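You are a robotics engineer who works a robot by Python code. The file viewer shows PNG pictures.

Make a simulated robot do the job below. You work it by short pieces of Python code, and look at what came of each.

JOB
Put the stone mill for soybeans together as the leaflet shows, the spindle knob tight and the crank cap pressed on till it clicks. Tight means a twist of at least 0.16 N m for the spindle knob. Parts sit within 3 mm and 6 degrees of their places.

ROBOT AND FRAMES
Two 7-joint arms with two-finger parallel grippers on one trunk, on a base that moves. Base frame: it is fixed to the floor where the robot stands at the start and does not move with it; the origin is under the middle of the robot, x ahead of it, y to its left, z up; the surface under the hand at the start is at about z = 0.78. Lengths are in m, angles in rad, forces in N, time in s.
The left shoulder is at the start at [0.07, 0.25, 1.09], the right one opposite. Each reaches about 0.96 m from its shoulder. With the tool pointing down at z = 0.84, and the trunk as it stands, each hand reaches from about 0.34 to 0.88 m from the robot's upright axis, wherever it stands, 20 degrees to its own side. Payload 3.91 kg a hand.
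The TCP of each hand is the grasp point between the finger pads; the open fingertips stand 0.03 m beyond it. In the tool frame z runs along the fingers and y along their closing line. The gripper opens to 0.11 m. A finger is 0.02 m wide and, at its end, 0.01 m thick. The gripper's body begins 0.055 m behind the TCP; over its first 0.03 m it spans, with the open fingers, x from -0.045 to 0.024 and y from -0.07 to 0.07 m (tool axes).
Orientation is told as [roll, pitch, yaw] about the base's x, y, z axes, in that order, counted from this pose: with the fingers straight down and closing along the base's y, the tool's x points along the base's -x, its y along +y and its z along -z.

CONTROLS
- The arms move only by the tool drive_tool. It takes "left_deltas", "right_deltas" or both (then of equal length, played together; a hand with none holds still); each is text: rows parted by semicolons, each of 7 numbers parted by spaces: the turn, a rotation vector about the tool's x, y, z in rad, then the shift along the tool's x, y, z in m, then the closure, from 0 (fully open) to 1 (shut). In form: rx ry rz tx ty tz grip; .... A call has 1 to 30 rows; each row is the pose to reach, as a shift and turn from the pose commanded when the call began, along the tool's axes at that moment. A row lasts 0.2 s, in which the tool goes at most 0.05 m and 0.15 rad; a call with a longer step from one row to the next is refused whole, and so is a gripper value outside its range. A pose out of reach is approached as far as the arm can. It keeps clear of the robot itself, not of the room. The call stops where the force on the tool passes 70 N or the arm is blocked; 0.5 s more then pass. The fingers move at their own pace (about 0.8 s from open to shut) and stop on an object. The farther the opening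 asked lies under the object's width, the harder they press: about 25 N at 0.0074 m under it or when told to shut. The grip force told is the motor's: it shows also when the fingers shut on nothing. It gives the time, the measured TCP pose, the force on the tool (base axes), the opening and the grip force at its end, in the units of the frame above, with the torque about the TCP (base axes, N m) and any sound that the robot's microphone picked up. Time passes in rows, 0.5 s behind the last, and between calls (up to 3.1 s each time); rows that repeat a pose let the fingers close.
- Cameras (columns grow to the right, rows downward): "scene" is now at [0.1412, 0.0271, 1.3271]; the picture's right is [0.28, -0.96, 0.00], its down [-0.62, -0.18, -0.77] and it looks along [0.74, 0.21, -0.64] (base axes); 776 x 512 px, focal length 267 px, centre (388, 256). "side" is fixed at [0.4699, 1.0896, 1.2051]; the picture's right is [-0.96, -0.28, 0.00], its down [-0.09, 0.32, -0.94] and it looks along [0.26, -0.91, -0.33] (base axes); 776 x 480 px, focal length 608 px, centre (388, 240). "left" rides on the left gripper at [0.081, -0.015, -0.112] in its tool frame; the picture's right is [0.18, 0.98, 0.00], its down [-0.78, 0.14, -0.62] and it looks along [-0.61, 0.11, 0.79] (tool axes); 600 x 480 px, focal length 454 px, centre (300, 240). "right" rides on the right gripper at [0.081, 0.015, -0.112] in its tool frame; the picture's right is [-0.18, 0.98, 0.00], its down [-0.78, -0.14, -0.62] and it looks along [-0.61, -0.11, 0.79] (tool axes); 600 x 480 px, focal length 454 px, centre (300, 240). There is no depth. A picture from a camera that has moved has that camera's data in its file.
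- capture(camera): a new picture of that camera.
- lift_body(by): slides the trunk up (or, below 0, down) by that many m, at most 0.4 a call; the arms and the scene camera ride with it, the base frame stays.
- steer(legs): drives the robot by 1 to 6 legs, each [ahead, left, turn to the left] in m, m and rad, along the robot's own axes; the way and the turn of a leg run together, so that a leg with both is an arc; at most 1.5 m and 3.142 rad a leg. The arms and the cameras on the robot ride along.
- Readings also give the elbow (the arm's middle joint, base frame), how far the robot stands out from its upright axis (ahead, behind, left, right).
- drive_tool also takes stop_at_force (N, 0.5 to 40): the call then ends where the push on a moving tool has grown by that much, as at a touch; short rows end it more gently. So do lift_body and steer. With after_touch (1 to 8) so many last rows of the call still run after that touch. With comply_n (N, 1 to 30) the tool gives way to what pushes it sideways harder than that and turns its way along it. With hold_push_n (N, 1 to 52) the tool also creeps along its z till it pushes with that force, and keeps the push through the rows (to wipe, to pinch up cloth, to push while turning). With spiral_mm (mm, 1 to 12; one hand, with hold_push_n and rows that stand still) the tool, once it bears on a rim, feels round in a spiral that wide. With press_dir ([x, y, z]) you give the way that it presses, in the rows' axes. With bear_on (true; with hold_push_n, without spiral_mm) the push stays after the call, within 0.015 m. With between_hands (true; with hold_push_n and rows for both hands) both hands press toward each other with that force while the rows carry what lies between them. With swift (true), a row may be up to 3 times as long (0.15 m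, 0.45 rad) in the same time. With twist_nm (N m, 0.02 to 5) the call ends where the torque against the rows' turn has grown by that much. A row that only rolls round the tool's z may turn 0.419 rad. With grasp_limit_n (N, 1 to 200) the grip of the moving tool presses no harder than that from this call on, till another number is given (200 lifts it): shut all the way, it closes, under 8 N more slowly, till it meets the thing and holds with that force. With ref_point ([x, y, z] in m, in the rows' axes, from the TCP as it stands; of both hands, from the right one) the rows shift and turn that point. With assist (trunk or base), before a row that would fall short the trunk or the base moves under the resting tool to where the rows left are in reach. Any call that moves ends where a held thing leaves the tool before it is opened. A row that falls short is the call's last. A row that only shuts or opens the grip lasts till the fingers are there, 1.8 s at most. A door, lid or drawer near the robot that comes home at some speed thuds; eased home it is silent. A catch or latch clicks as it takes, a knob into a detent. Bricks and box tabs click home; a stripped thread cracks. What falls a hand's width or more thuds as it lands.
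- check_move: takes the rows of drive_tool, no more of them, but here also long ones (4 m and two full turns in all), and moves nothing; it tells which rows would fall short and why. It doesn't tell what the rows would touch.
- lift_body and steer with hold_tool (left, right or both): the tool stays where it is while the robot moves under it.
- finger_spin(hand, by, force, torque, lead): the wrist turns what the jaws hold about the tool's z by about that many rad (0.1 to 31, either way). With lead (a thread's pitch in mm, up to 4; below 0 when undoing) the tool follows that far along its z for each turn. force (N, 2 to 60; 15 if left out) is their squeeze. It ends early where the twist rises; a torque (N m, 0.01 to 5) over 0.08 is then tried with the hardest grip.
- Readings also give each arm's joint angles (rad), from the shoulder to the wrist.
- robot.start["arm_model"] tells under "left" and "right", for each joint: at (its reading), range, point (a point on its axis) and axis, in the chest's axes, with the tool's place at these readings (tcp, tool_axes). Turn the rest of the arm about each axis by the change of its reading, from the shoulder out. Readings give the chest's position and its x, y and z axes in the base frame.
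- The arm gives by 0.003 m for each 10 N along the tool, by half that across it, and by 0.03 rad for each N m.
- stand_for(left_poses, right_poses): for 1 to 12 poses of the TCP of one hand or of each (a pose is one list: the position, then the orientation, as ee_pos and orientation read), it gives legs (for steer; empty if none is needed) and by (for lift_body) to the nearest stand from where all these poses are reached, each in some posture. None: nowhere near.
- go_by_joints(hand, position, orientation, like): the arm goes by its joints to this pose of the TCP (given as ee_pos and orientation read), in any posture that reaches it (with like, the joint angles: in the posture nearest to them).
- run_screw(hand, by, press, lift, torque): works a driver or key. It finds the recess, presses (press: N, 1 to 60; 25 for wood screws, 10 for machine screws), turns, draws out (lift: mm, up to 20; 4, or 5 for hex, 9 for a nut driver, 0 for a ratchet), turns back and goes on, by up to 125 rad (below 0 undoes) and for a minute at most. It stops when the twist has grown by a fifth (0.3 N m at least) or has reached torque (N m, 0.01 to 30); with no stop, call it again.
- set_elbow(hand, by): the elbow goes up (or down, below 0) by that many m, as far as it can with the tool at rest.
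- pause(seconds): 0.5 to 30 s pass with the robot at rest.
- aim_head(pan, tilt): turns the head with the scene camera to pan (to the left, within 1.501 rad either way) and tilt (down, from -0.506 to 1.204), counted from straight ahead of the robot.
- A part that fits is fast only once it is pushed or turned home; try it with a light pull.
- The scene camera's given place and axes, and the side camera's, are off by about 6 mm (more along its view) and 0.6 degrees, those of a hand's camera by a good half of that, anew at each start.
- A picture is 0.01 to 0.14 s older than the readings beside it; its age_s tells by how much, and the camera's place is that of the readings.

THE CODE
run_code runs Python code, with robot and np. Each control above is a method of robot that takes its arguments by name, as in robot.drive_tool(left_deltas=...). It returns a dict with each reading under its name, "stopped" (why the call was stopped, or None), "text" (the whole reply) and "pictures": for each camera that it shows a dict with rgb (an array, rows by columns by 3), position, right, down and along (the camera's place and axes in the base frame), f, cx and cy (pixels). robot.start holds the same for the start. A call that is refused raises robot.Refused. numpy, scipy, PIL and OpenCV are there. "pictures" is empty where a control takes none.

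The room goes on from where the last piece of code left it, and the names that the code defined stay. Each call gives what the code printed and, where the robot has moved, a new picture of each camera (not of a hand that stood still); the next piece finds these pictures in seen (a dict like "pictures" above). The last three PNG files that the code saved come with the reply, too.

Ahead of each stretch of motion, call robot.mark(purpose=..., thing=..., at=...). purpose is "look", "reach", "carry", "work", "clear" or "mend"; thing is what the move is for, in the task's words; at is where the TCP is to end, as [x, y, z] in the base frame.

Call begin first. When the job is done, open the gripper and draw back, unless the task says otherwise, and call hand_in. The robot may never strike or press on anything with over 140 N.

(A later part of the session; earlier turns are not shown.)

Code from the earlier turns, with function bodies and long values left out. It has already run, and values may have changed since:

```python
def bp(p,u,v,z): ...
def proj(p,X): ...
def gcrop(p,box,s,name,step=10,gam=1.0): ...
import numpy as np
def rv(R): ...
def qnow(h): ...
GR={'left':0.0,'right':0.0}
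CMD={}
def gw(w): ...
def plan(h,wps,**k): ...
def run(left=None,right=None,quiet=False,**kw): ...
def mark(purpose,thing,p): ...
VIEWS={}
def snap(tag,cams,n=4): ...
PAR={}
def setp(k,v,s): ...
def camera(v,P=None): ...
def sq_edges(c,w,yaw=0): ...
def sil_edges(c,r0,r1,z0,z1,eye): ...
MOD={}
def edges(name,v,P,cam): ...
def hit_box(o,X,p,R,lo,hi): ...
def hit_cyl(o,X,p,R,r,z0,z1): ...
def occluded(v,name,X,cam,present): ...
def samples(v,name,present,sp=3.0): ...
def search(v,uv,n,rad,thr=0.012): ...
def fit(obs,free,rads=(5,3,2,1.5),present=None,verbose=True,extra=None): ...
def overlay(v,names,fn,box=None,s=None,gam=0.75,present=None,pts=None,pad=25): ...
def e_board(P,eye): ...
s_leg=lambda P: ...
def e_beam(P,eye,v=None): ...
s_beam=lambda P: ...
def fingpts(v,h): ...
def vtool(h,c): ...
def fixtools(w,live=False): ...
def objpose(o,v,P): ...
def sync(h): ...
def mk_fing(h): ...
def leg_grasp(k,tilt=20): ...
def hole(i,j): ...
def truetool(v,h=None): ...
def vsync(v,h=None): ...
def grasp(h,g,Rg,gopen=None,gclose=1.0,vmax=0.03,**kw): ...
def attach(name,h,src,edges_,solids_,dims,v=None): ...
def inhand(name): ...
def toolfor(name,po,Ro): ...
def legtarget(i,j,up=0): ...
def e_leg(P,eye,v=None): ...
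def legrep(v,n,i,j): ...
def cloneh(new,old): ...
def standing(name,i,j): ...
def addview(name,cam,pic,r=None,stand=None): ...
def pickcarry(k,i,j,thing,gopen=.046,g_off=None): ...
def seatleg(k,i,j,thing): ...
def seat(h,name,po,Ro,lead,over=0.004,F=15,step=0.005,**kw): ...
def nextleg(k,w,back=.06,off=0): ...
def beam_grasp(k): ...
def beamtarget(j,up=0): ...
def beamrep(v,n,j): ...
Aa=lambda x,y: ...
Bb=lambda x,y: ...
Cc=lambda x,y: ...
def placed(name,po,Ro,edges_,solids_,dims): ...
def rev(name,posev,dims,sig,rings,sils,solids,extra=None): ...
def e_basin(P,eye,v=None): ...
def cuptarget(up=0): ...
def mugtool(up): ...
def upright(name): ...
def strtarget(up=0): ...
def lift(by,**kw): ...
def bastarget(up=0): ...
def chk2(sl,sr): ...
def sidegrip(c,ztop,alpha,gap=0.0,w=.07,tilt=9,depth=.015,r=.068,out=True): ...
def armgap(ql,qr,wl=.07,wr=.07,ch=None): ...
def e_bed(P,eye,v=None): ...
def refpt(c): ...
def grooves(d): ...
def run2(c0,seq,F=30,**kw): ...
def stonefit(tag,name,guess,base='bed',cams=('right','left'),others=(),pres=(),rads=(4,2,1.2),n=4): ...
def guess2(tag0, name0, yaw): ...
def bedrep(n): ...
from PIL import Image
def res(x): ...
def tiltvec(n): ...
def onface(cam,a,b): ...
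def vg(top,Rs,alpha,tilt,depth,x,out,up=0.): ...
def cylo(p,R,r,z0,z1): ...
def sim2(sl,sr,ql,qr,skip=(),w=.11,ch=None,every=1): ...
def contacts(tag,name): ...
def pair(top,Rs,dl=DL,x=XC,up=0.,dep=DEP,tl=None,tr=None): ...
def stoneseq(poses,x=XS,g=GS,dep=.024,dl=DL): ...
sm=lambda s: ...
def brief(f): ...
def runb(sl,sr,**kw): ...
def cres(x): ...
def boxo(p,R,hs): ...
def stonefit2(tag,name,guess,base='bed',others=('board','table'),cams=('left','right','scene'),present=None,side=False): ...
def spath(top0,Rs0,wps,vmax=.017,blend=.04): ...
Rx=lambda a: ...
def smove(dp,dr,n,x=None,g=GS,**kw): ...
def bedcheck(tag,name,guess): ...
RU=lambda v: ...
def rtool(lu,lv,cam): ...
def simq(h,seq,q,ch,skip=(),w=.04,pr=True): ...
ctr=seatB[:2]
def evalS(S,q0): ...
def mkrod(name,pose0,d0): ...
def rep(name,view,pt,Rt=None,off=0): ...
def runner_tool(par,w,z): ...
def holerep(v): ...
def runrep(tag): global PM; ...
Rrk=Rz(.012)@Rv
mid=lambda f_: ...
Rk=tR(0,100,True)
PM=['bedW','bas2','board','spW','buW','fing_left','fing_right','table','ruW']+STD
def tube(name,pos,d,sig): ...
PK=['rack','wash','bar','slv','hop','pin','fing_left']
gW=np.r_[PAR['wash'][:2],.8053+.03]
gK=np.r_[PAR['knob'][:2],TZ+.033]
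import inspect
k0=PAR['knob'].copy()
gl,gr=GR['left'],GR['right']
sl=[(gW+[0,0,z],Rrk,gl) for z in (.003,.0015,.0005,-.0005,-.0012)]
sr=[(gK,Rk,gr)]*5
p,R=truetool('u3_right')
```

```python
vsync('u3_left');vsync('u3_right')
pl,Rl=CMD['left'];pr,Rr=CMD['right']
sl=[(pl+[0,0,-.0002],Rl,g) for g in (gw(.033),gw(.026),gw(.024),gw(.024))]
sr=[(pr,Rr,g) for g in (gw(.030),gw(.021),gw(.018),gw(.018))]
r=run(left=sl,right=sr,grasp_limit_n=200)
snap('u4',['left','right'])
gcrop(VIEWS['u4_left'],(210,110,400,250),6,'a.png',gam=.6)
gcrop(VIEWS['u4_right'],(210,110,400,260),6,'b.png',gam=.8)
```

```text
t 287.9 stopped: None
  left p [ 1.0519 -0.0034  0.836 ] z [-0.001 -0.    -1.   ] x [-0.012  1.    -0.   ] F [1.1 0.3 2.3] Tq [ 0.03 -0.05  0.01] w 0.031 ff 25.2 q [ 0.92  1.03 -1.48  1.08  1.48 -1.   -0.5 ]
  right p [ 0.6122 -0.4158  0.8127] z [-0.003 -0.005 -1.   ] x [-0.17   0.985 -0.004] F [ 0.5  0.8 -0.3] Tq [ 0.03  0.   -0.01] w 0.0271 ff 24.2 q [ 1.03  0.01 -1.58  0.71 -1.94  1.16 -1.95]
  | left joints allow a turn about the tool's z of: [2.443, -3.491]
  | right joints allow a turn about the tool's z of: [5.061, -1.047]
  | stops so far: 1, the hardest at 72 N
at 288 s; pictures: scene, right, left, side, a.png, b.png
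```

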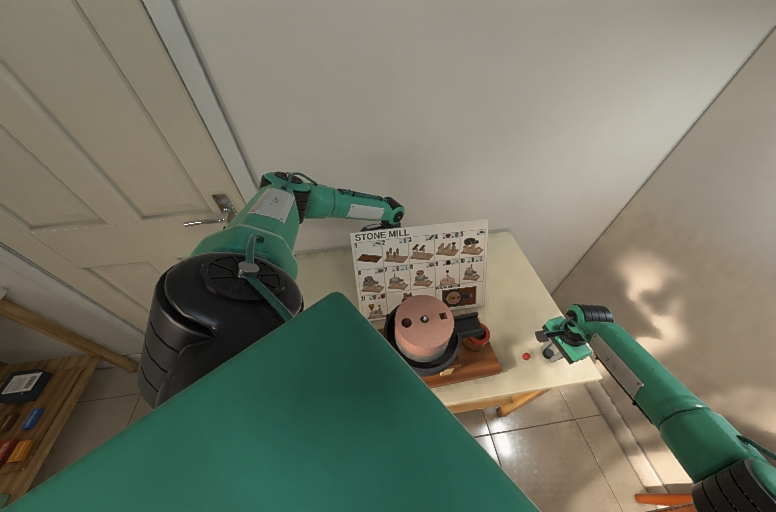

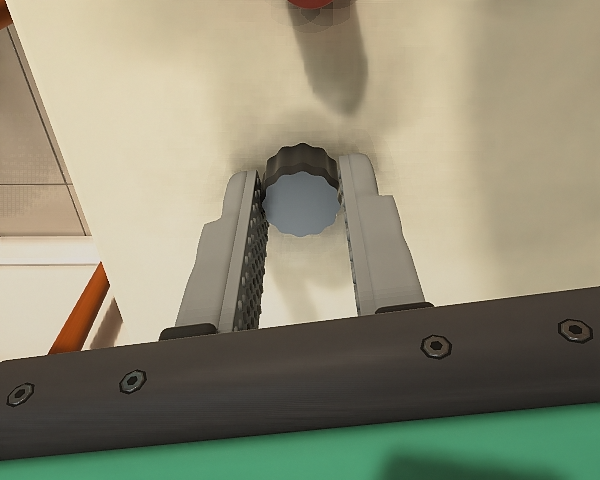

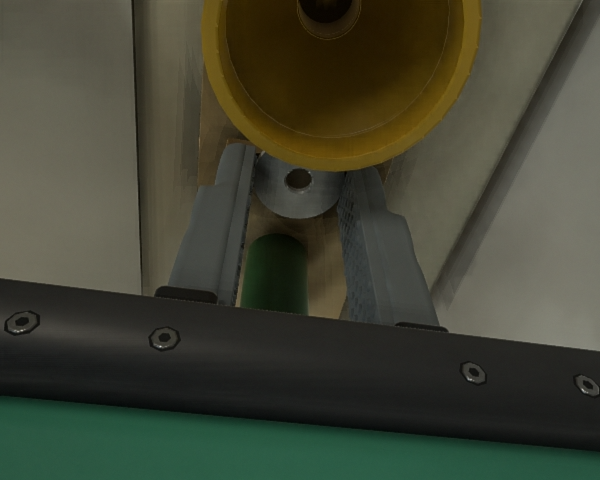

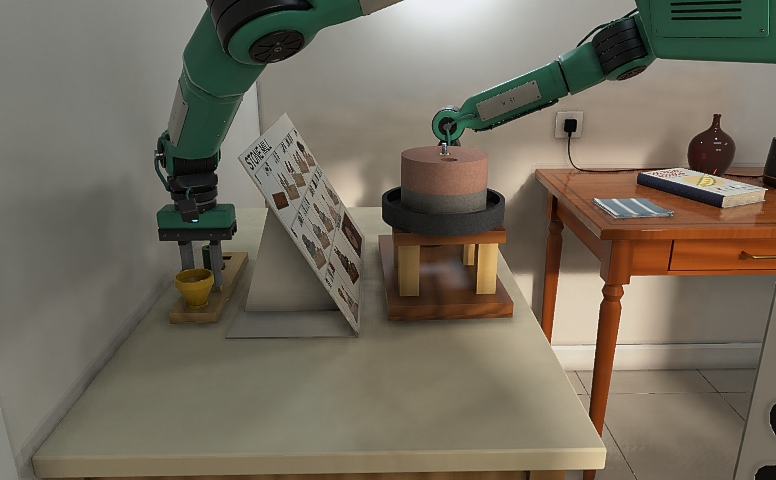

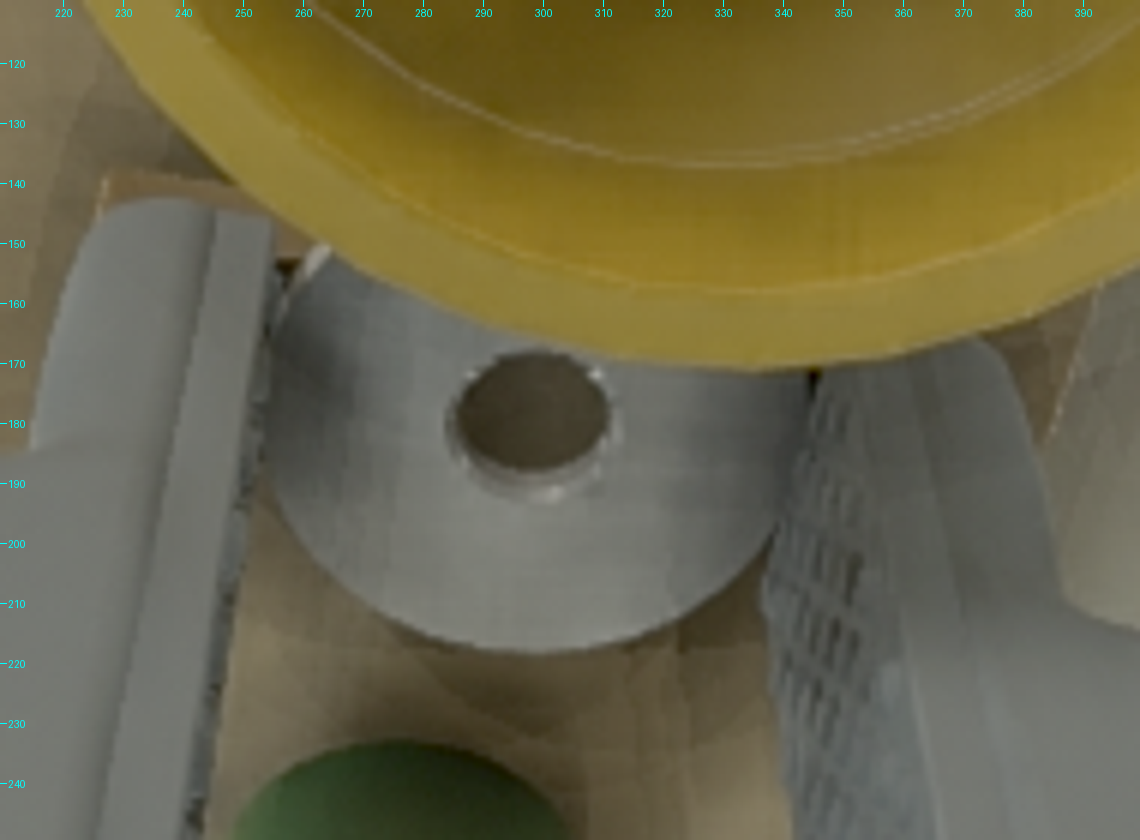

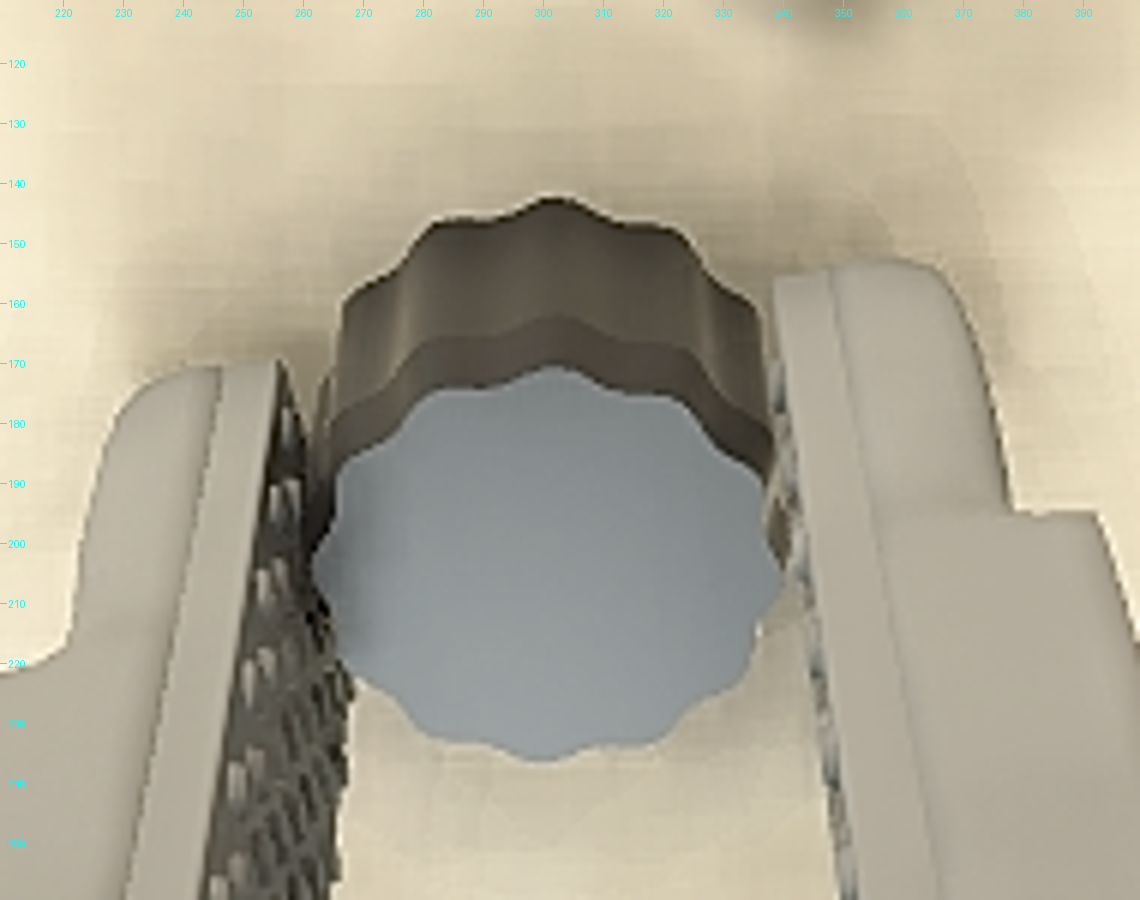

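```python
fit({'u4_left':['bar','slv','hop','wash','fing_left']},['bar','slv','hop','wash'],rads=(10,6,3,2),present=PK)
print(PAR['bar'],PAR['slv'],PAR['hop'],PAR['wash'])
overlay('u4_left',['wash','bar','slv','hop','fing_left'],'a.png',box=(180,90,420,280),s=5,present=PK)
pl,Rl=CMD['left']
mark('carry','washer',np.r_[ctr,1.07])
sl=[(pl+[0,0,z],Rl,GR['left']) for z in (.002,.006,.013,.024,.038,.05,.058,.06)]
r=run(left=sl)
snap('u5',['left','side'])
gcrop(VIEWS['u5_left'],(210,110,400,250),6,'b.png',gam=.6)
gcrop(VIEWS['u5_side'],(150,200,260,300),8,'c.png',gam=.7)
```

```text
bar [ 1.0517 -0.0033  0.7975  0.0123] +- [2.  0.3 0.2 3. ]
slv [ 1.0514 -0.0493  0.7975] +- [0.1 0.3 0.3]
hop [1.0501 0.0512 0.7977] +- [0.1 0.1 0.2]
wash [ 1.0522 -0.0041  0.8056] +- [0.1 0.2 0.3]
{'u4_left': (235, 0.21)}
[ 1.0517 -0.0033  0.7975  0.0123] [ 1.0514 -0.0493  0.7975] [1.0501 0.0512 0.7977] [ 1.0522 -0.0041  0.8056]
a.png u4_left box (180, 90, 420, 280) scale 5.000
t 289.9 stopped: None
  left p [ 1.0533 -0.0041  0.8948] z [-0.002 -0.    -1.   ] x [-0.012  1.    -0.   ] F [-0.3 -0.5 -0.1] Tq [ 0.01 -0.    0.  ] w 0.0307 ff 25.0 q [ 0.98  1.12 -1.44  1.22  1.46 -1.1  -0.45]
  | left joints allow a turn about the tool's z of: [2.443, -3.491]
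  | stops so far: 1, the hardest at 72 N
at 290 s; pictures: scene, left, side, a.png, b.png, c.png
```

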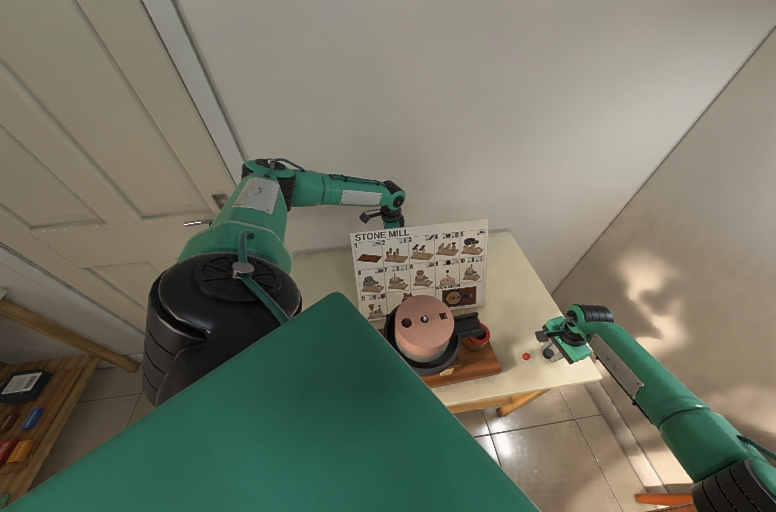

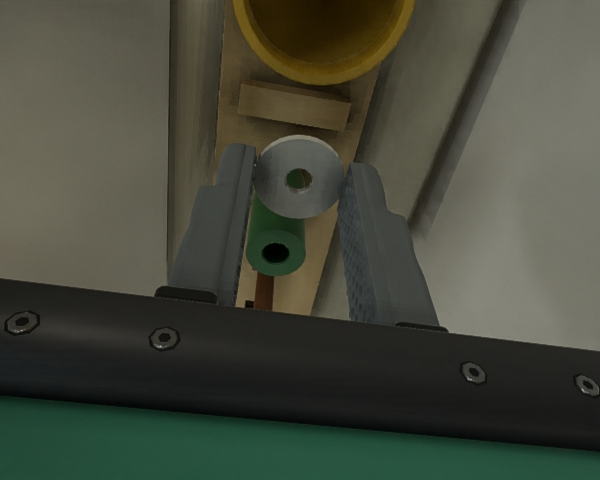

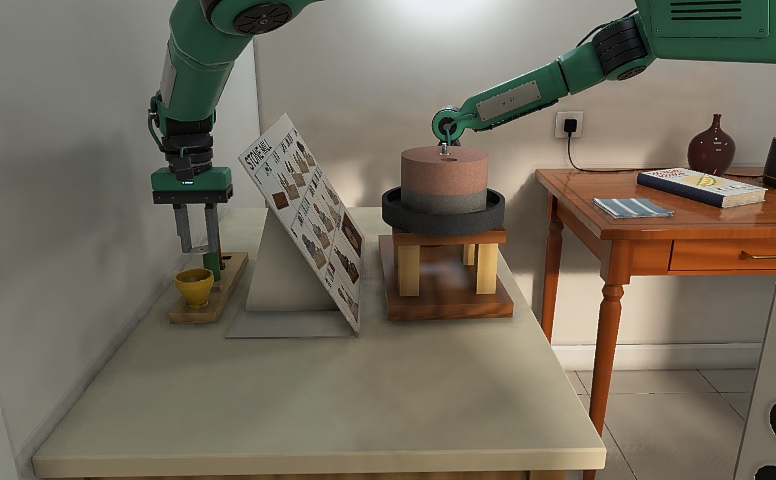

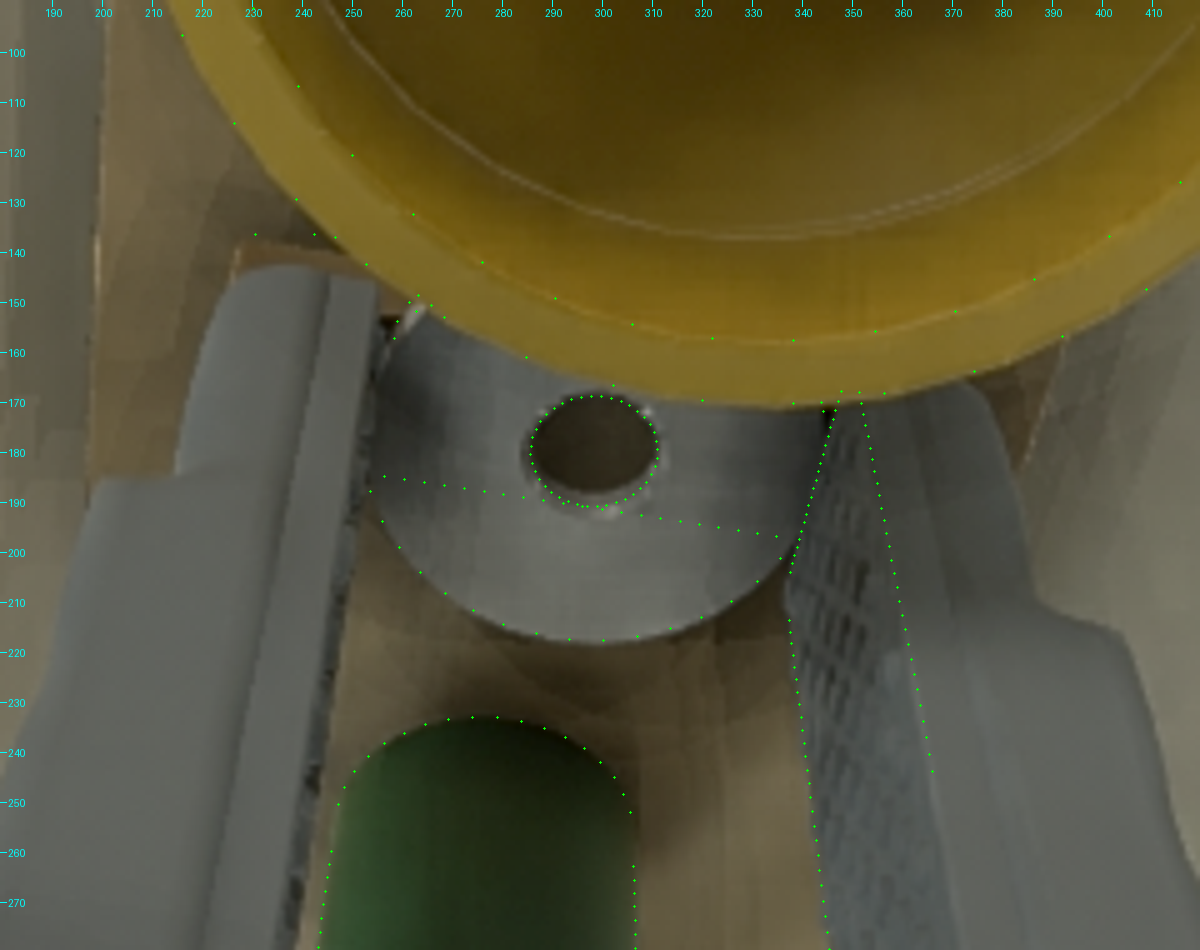

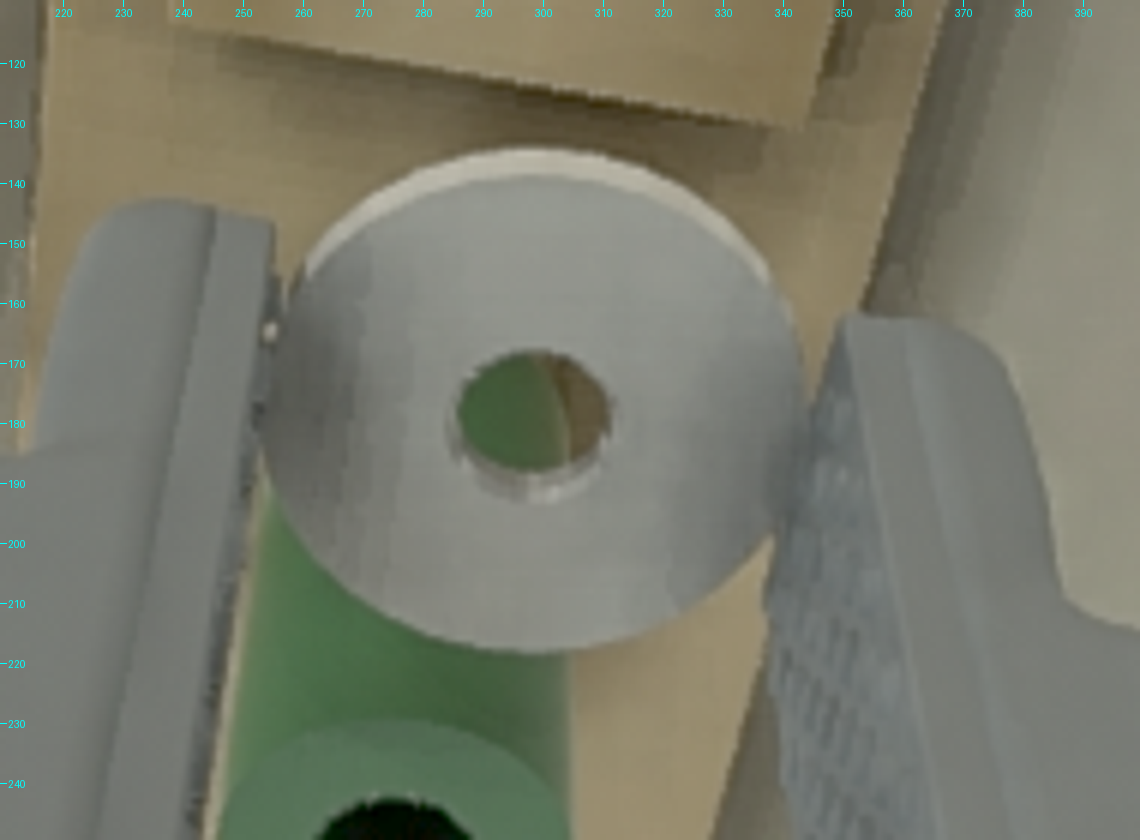

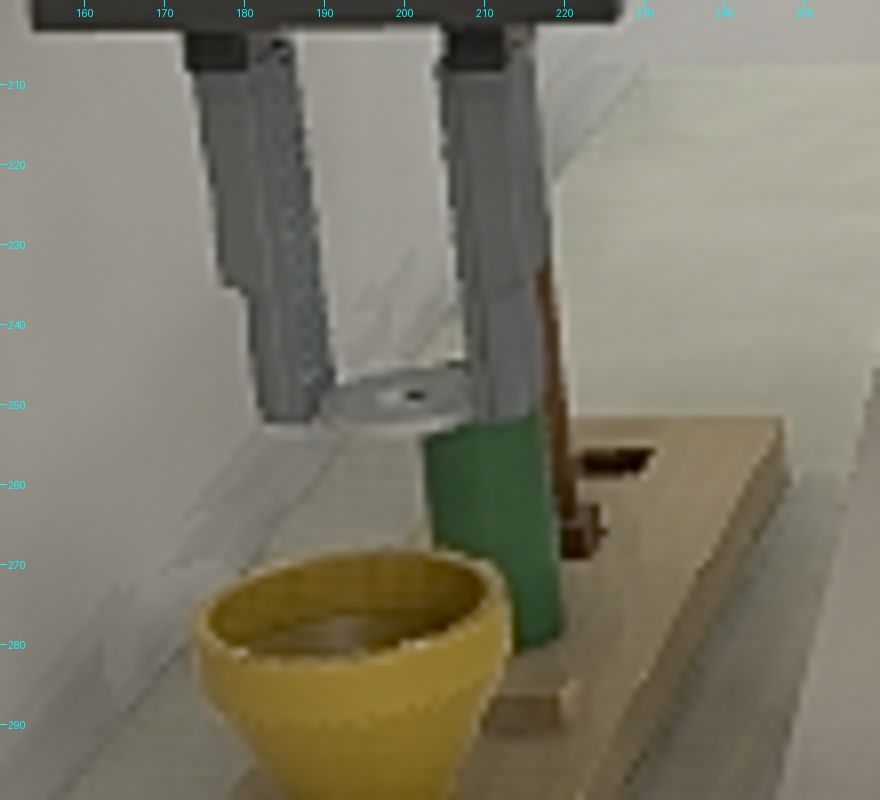

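```python
p,R=truetool('u5_left');CMD['left']=(p,R)
attach('h_wa','left',(p+R@np.array([0,0,.0302]),np.eye(3)),MOD['wash']['edges'],MOD['wash']['solids'],['d_wash'])
PH=['h_wa','fing_left']
fit({'u5_left':['h_wa','fing_left']},['h_wa'],rads=(5,3,2),present=PH)
print(inhand('h_wa'))
overlay('u5_left',['h_wa','fing_left'],'a.png',box=(220,110,390,240),s=7,present=PH)
p,R=truetool('u4_right');CMD['right']=(p,R)
fit({'u4_right':['knob','fing_right']},['knob'],present=['knob','fing_right']);print(PAR['knob']-k0)
attach('h_kn','right','knob',MOD['knob']['edges'],MOD['knob']['solids'],['d_knob'],v='u4_right')
print(inhand('h_kn'))
print(PAR['spW'],PAR['d_spin'],PAR['d_bush'],PAR['d_runner'])
```

```text
h_wa [ 0.0001 -0.0012  0.0295 -0.0206 -0.0014 -0.    ] +- [ 0.5  0.1  0.8 14.9 15.  20. ]
{'u5_left': (155, 0.24)}
(array([-0.    , -0.0001,  0.0307]), array([[-0.011 ,  0.9997,  0.0218],
       [ 0.9999,  0.0111, -0.0047],
       [-0.005 ,  0.0218, -0.9998]]))
a.png u5_left box (220, 110, 390, 240) scale 7.000
knob [ 0.6122 -0.4168  0.7794] +- [0.1 0.2 0.2]
{'u4_right': (126, 0.48)}
[ 0.0003 -0.0015  0.0001]
(array([ 0.0004, -0.0003,  0.0339]), array([[-0.1731,  0.9849, -0.0032],
       [ 0.9849,  0.1731, -0.0044],
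       [-0.0038, -0.0039, -1.    ]]))
[ 0.6641 -0.0274  0.9661  0.0677  0.0016 -0.0053] [0.008  0.0158 0.004  0.0634] [0.0085 0.0474 0.0048] [0.068  0.0479 0.0096 0.043  0.0123 0.0461 0.0165]
at 290 s; pictures: a.png
```

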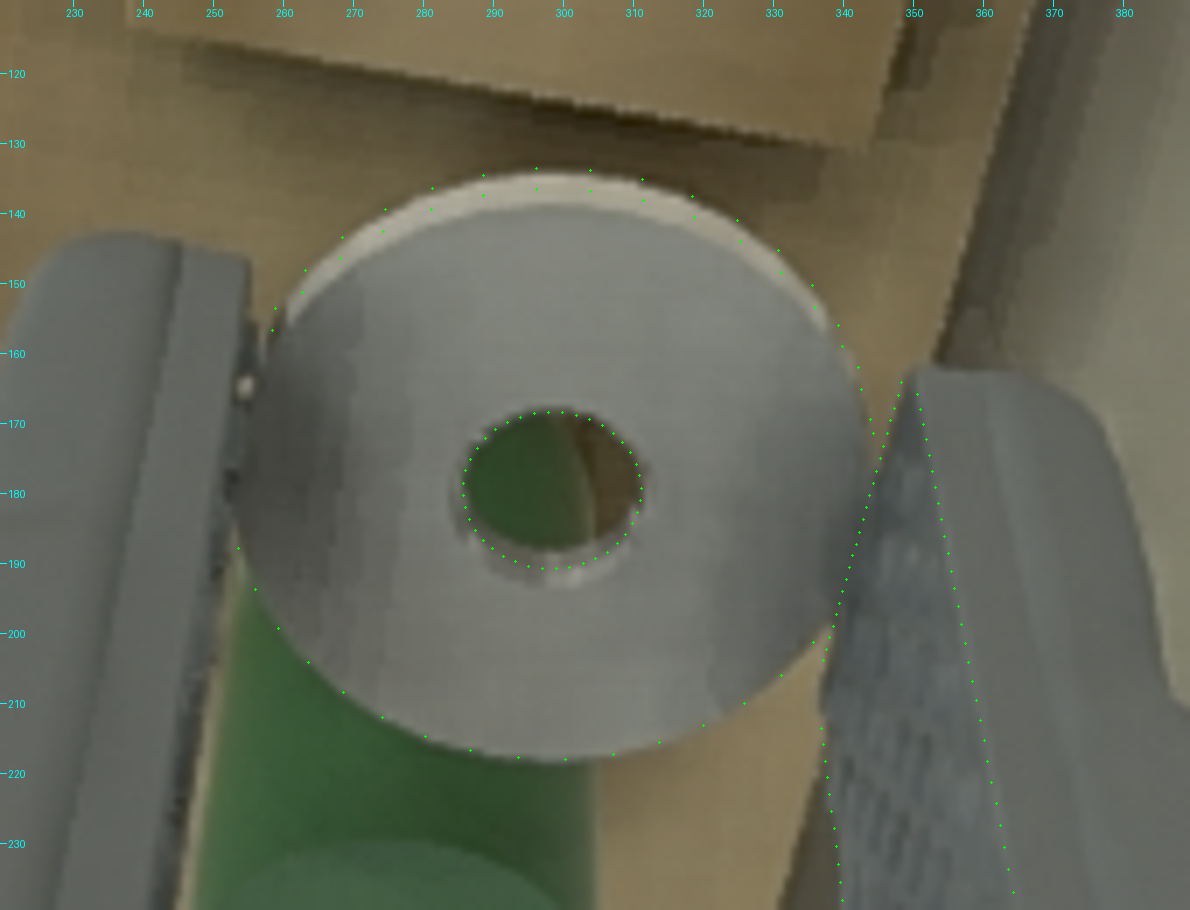

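```python
setp('d_wash',[.0161,.003,.0048],[.0003,.0005,.0003])
setp('h_wa',np.r_[PAR['h_wa'][:3],0,0,0],[.001,.001,.001,.005,.005,.005])
fit({'u5_left':['h_wa','fing_left']},['h_wa','d_wash'],rads=(3,2,1.5),present=PH)
print(inhand('h_wa'))
overlay('u5_left',['h_wa','fing_left'],'a.png',box=(220,110,390,240),s=7,present=PH)
sp_top=np.array([.6641,-.0274,1.031])
pl,Rl=CMD['left'];g=GR['left']
hovW=sp_top+[0,0,.006+.0305]
sl=plan('left',[(np.array([1.05,-.004,1.125]),Rrk,g),(np.array([.87,-.02,1.135]),Rrk,g),(hovW+[.0,0,.035],Rrk,g),(hovW,Rrk,g)],vmax=.04,blend=.05)
pr,Rr=CMD['right'];g=GR['right']
waitK=np.array([.625,-.27,1.08])
sr=plan('right',[(pr+[0,0,.10],Rk,g),(np.array([.615,-.37,1.05]),Rk,g),(waitK,Rk,g)],n=len(sl),blend=.06)
print(len(sl),len(sr))
sim2(sl,sr,qnow('left'),qnow('right'),skip=('knob','hopper','sleeve','pin'))
chk2(sl,sr)
```

```text
h_wa [ 0.0002 -0.0011  0.0297 -0.0005  0.0003 -0.    ] +- [0.5 0.1 0.8 4.9 4.9 5. ]
d_wash [0.016  0.0029 0.0046] +- [0.1 0.3 0.1]
{'u5_left': (155, 0.27)}
(array([-0.   , -0.   ,  0.031]), array([[-0.011 ,  0.9999,  0.0017],
       [ 0.9999,  0.011 , -0.0033],
       [-0.0033,  0.0016, -1.    ]]))
a.png u5_left box (220, 110, 390, 240) scale 7.000
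19 19
L (0.0191, 'wall', 'fing', 0) R (0.0099, 'table', 'fing', 0) gap (0.086, 'body', 'cam', 18) ik 0.0001 [ 1.13  1.09 -1.46  2.4   1.23 -1.53  0.73] [ 1.31  0.12 -1.48  1.49 -1.83  1.6  -1.38]
check2: every row is in reach
at 290 s; pictures: scene, side, a.png
```

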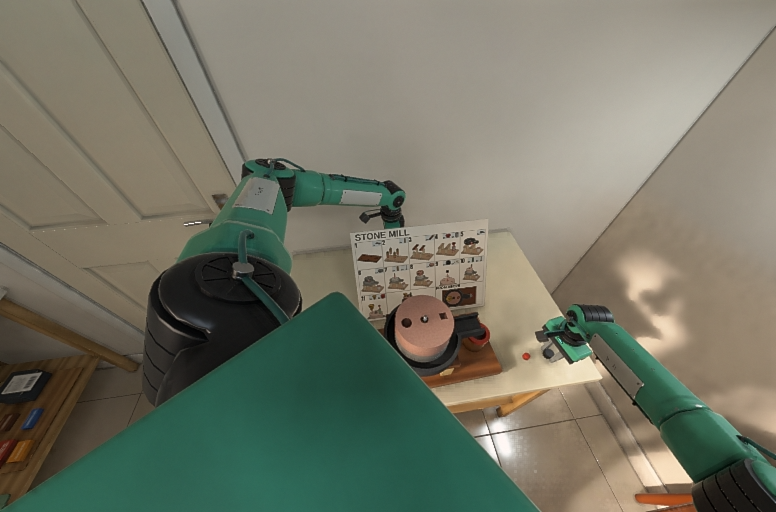

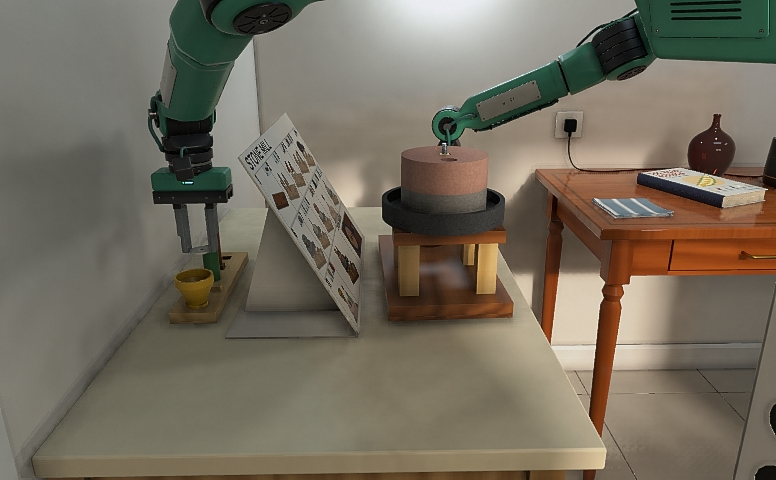

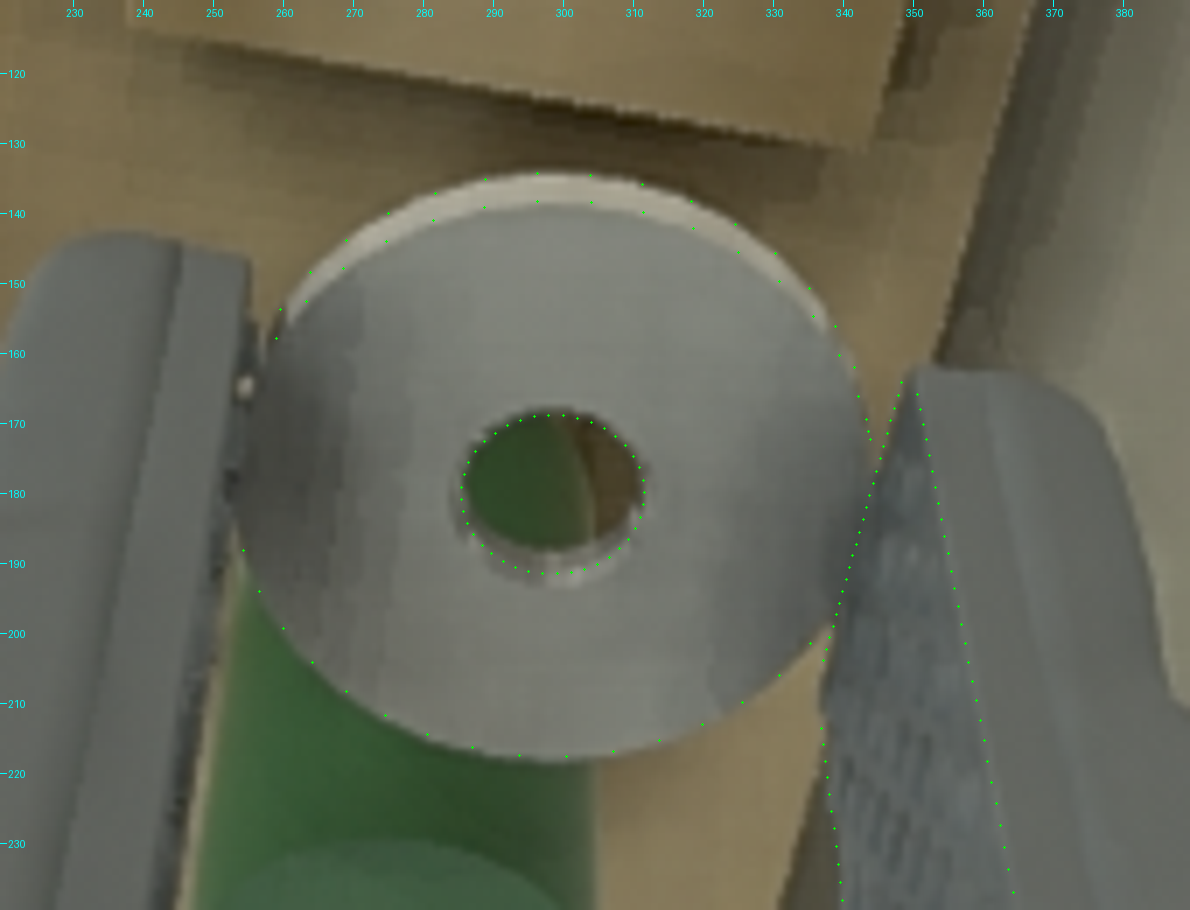

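```python
mark('carry','washer',hovW)
r=run(left=sl+[sl[-1]],right=sr+[sr[-1]])
snap('v1',['left','side','scene','right'])
print(PM)
```

```text
t 294.3 stopped: None
  left p [ 0.663  -0.0248  1.0654] z [ 0.002  0.001 -1.   ] x [-0.007  1.     0.001] F [ 0.6  0.  -0.4] Tq [-0.01  0.   -0.01] w 0.0307 ff 24.6 q [ 1.13  1.1  -1.46  2.41  1.22 -1.53  0.74]
  right p [ 0.6264 -0.2668  1.0796] z [-0.003 -0.005 -1.   ] x [-0.17   0.985 -0.004] F [ 0.2 -0.4 -0.5] Tq [ 0.    0.01 -0.01] w 0.0271 ff 24.3 q [ 1.32  0.12 -1.49  1.5  -1.83  1.61 -1.36]
  | left joints allow a turn about the tool's z of: [3.84, -2.269]
  | right joints allow a turn about the tool's z of: [4.538, -1.571]
  | stops so far: 1, the hardest at 72 N
['bedW', 'bas2', 'board', 'spW', 'buW', 'fing_left', 'fing_right', 'table', 'ruW', 'sFR', 'sNR', 'sNL', 'sFL', 'pbR', 'pbL']
at 294 s; pictures: scene, right, left, side
```

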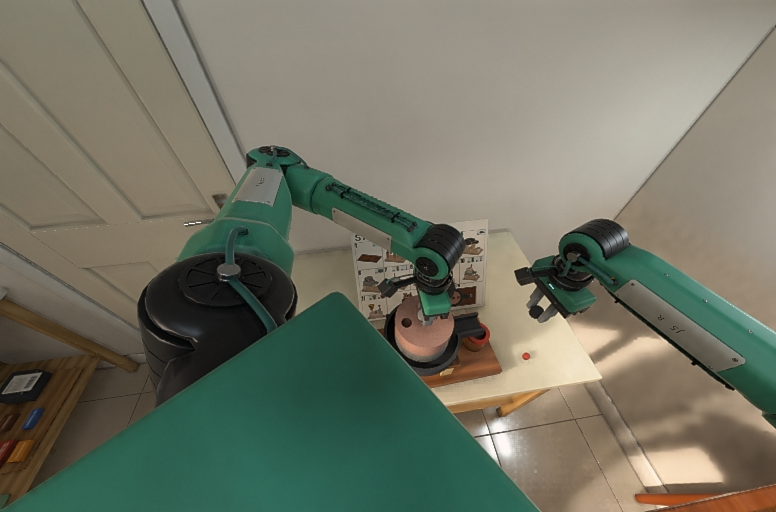

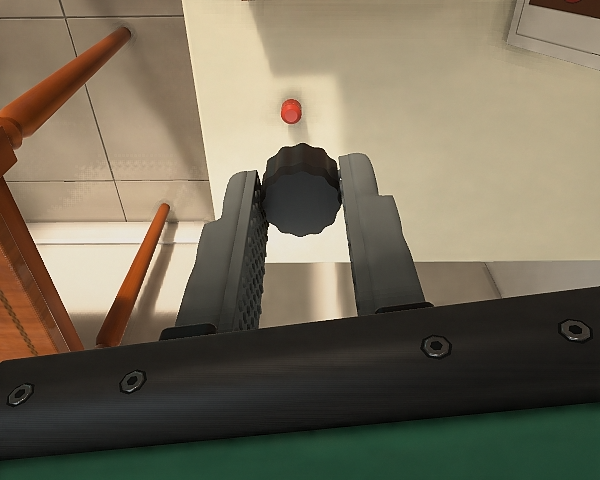

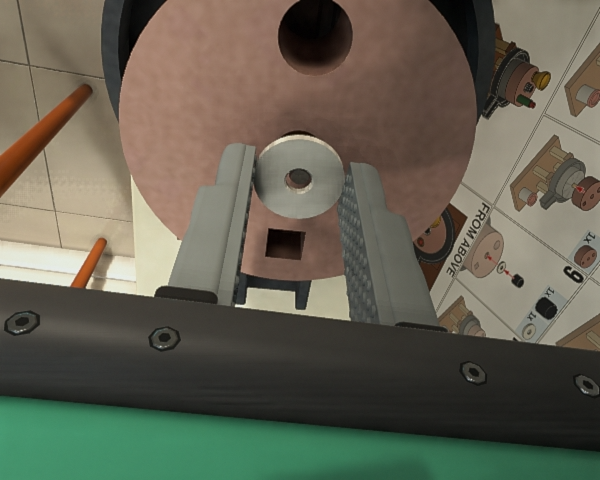

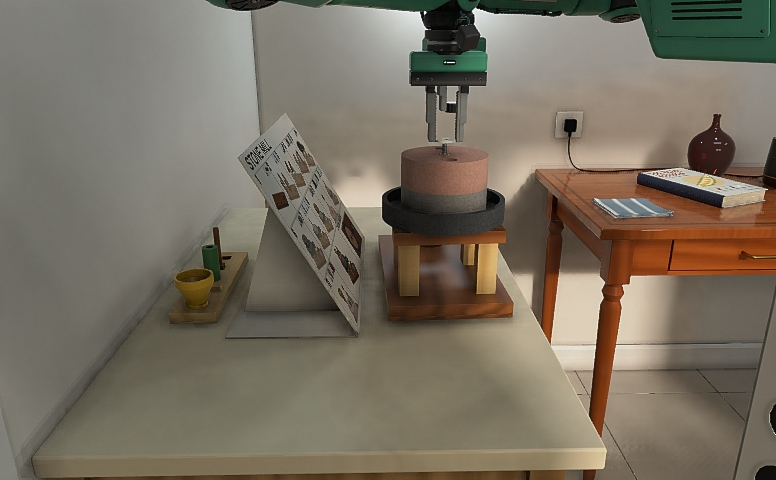

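```python
PMw=PM+['h_wa']
fit({'v1_left':['ruW','h_wa','fing_left','bas2']},['view_v1_left'],rads=(6,4,2,1.5),present=PMw)
print(PAR['view_v1_left'])
overlay('v1_left',['ruW','spW','buW','h_wa','fing_left'],'a.png',box=(110,0,490,300),s=3.5,present=PMw)
rep('h_wa','v1_left',sp_top)
gcrop(VIEWS['v1_left'],(260,120,340,210),12,'b.png',gam=.7)
overlay('v1_side',['ruW','spW','buW','h_wa','fing_left'],'c.png',box=(415,115,475,170),s=16,present=PMw)
```

```text
{'v1_left': (359, 0.3)}
[ 0.0004 -0.0009  0.0003 -0.0007 -0.0027  0.0022]
a.png v1_left box (110, 0, 490, 300) scale 3.500
h_wa off mm [-1.1127  1.9391  2.8914] rot deg [ 0.0326 -0.3701  0.    ]
c.png v1_side box (415, 115, 475, 170) scale 16.000
at 294 s; pictures: a.png, b.png, c.png
```

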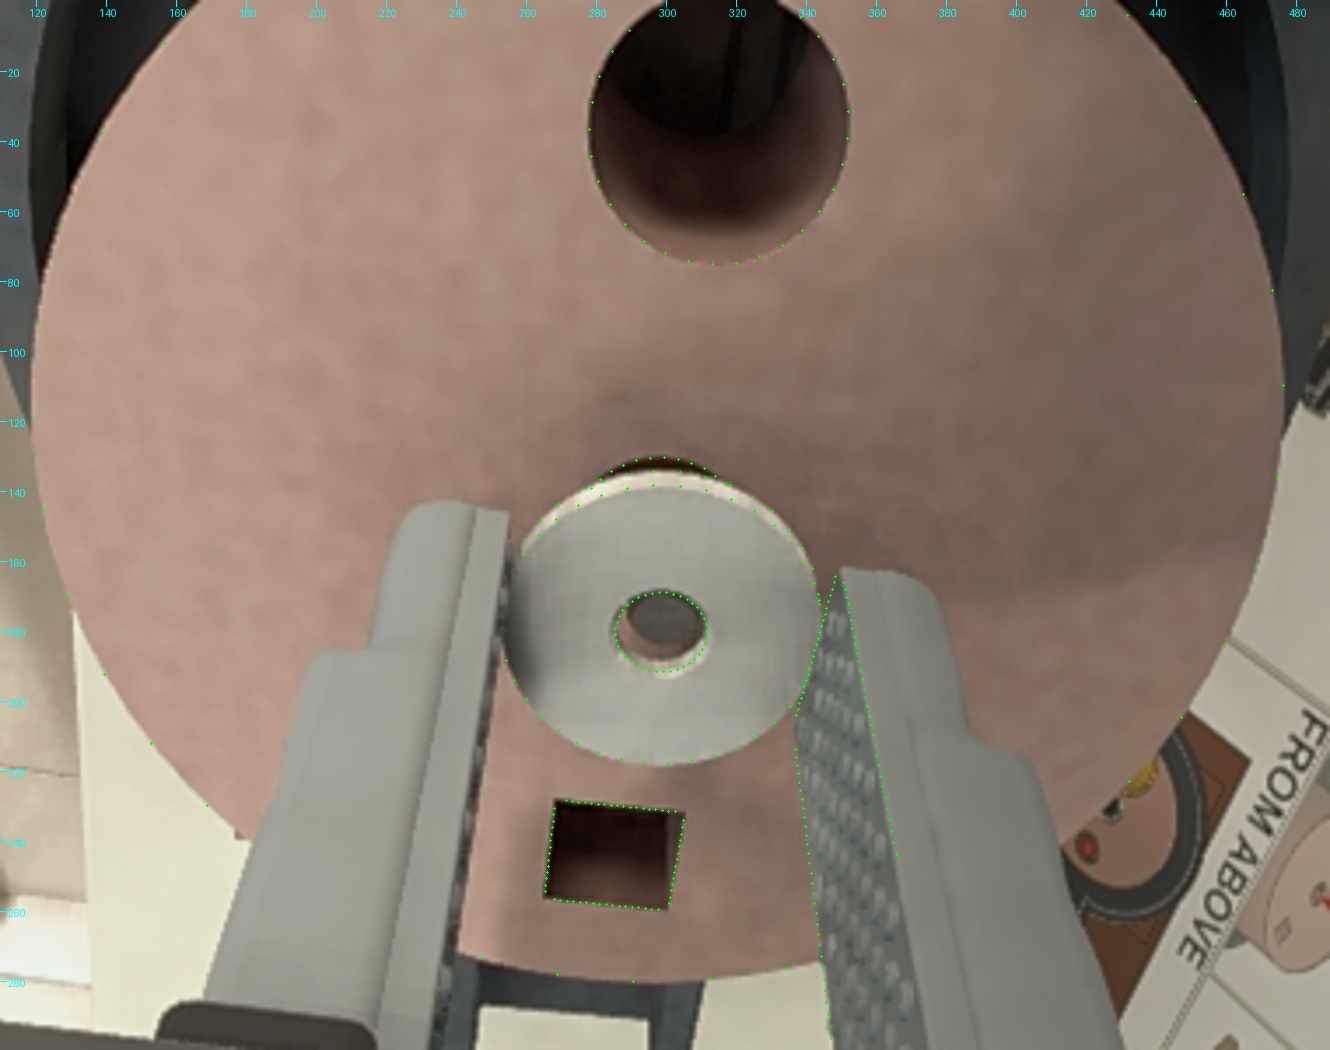

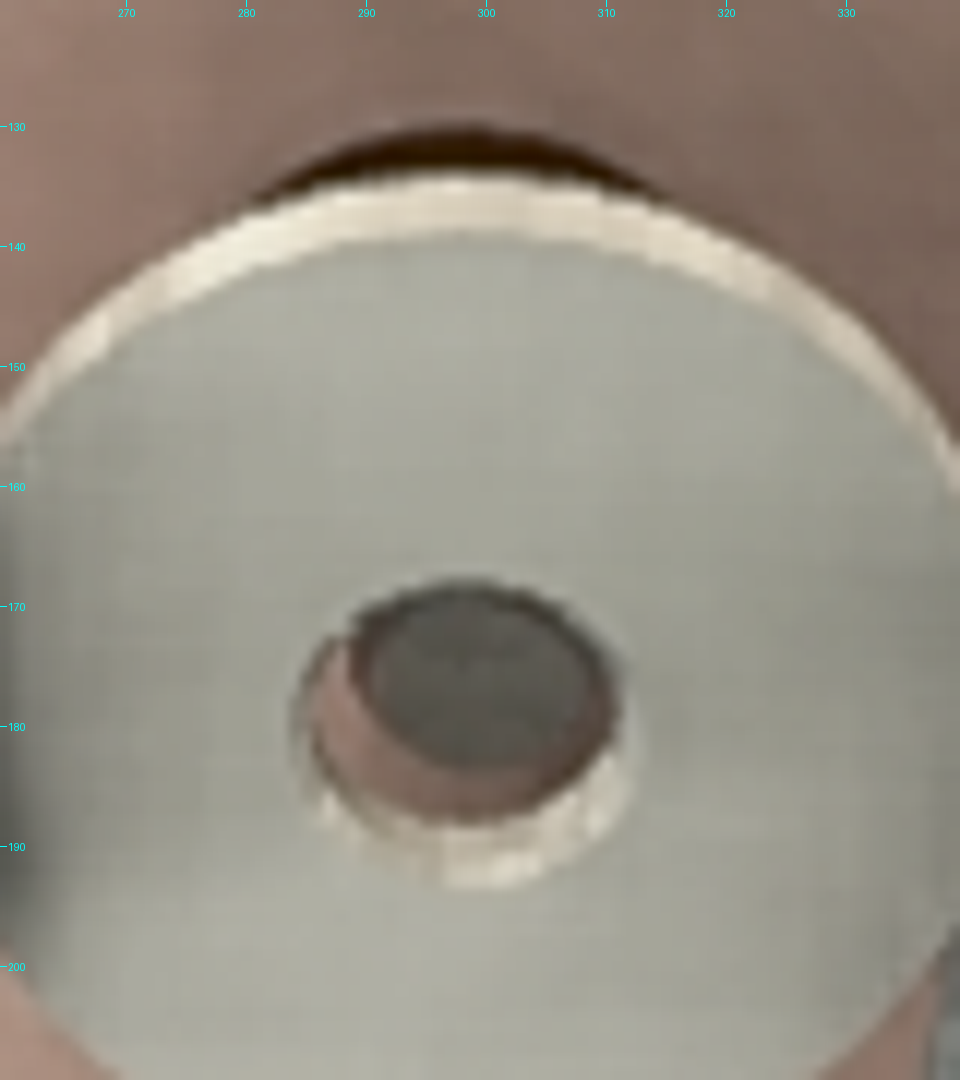

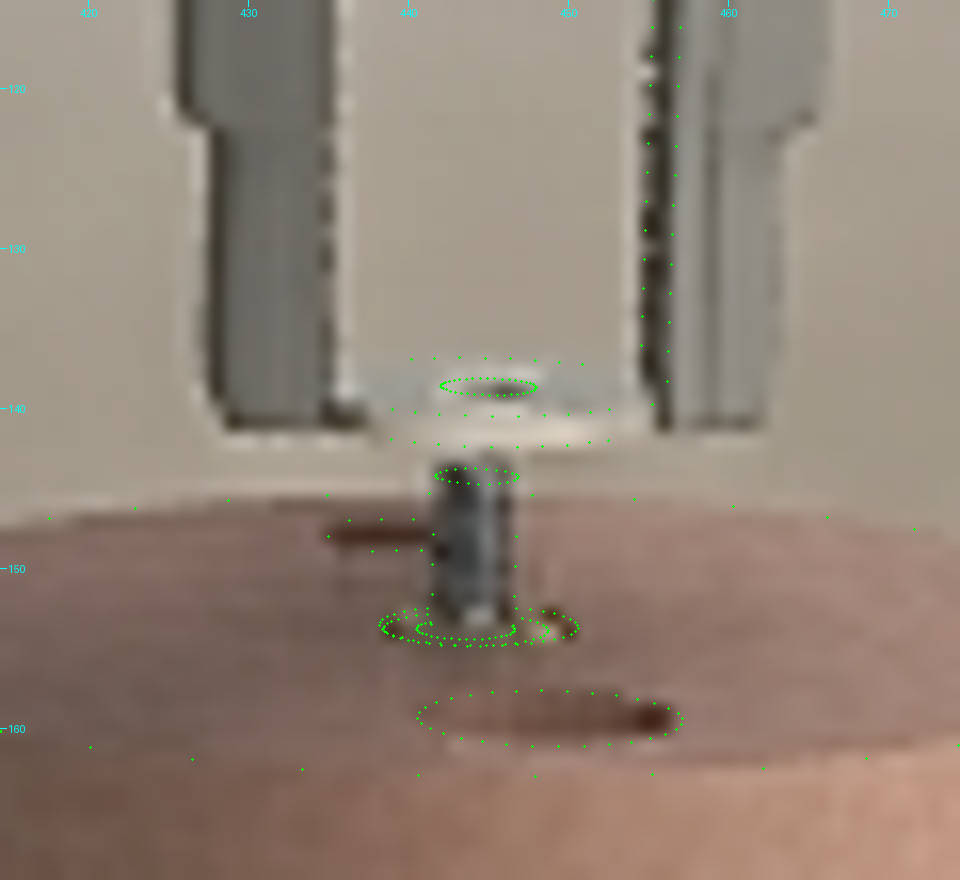

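```python
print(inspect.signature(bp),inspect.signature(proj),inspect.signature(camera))
c=camera('v1_left',PAR) if len(inspect.signature(camera).parameters)>1 else camera('v1_left')
print(type(c))
```

```text
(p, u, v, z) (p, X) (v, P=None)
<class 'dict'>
at 294 s; pictures: none, as the robot has not moved
```

```python
for z in (1.029,1.030,1.031,1.032):
    print(z,bp(c,299.8,174.6,z))
po,Ro=objpose(MOD['h_wa'],'v1_left',PAR);print(po)
from PIL import ImageDraw
im=gcrop(VIEWS['v1_left'],(275,155,325,205),18,'a.png',gam=.7);d=ImageDraw.Draw(im)
def circ(d,c,ctr_,r,box,s,col):
    for a in np.linspace(0,2*np.pi,60):
        x,y=proj(c,np.array(ctr_)+r*np.array([np.cos(a),np.sin(a),0]))[:2];X=(x-box[0]+.5)*s;Y=(y-box[1]+.5)*s;d.ellipse([X-1.5,Y-1.5,X+1.5,Y+1.5],fill=col)
circ(d,c,sp_top,.0037,(275,155),18,(255,0,0));circ(d,c,po,.0047,(275,155),18,(0,255,0));circ(d,c,po+[0,0,.003],.0047,(275,155),18,(0,0,255));im.save('a.png')
```

```text
1.029 [ 0.6639 -0.0276  1.029 ]
1.03 [ 0.6638 -0.027   1.03  ]
1.031 [ 0.6637 -0.0264  1.031 ]
1.032 [ 0.6636 -0.0259  1.032 ]
[ 0.663  -0.0255  1.0339]
at 294 s; pictures: a.png
```

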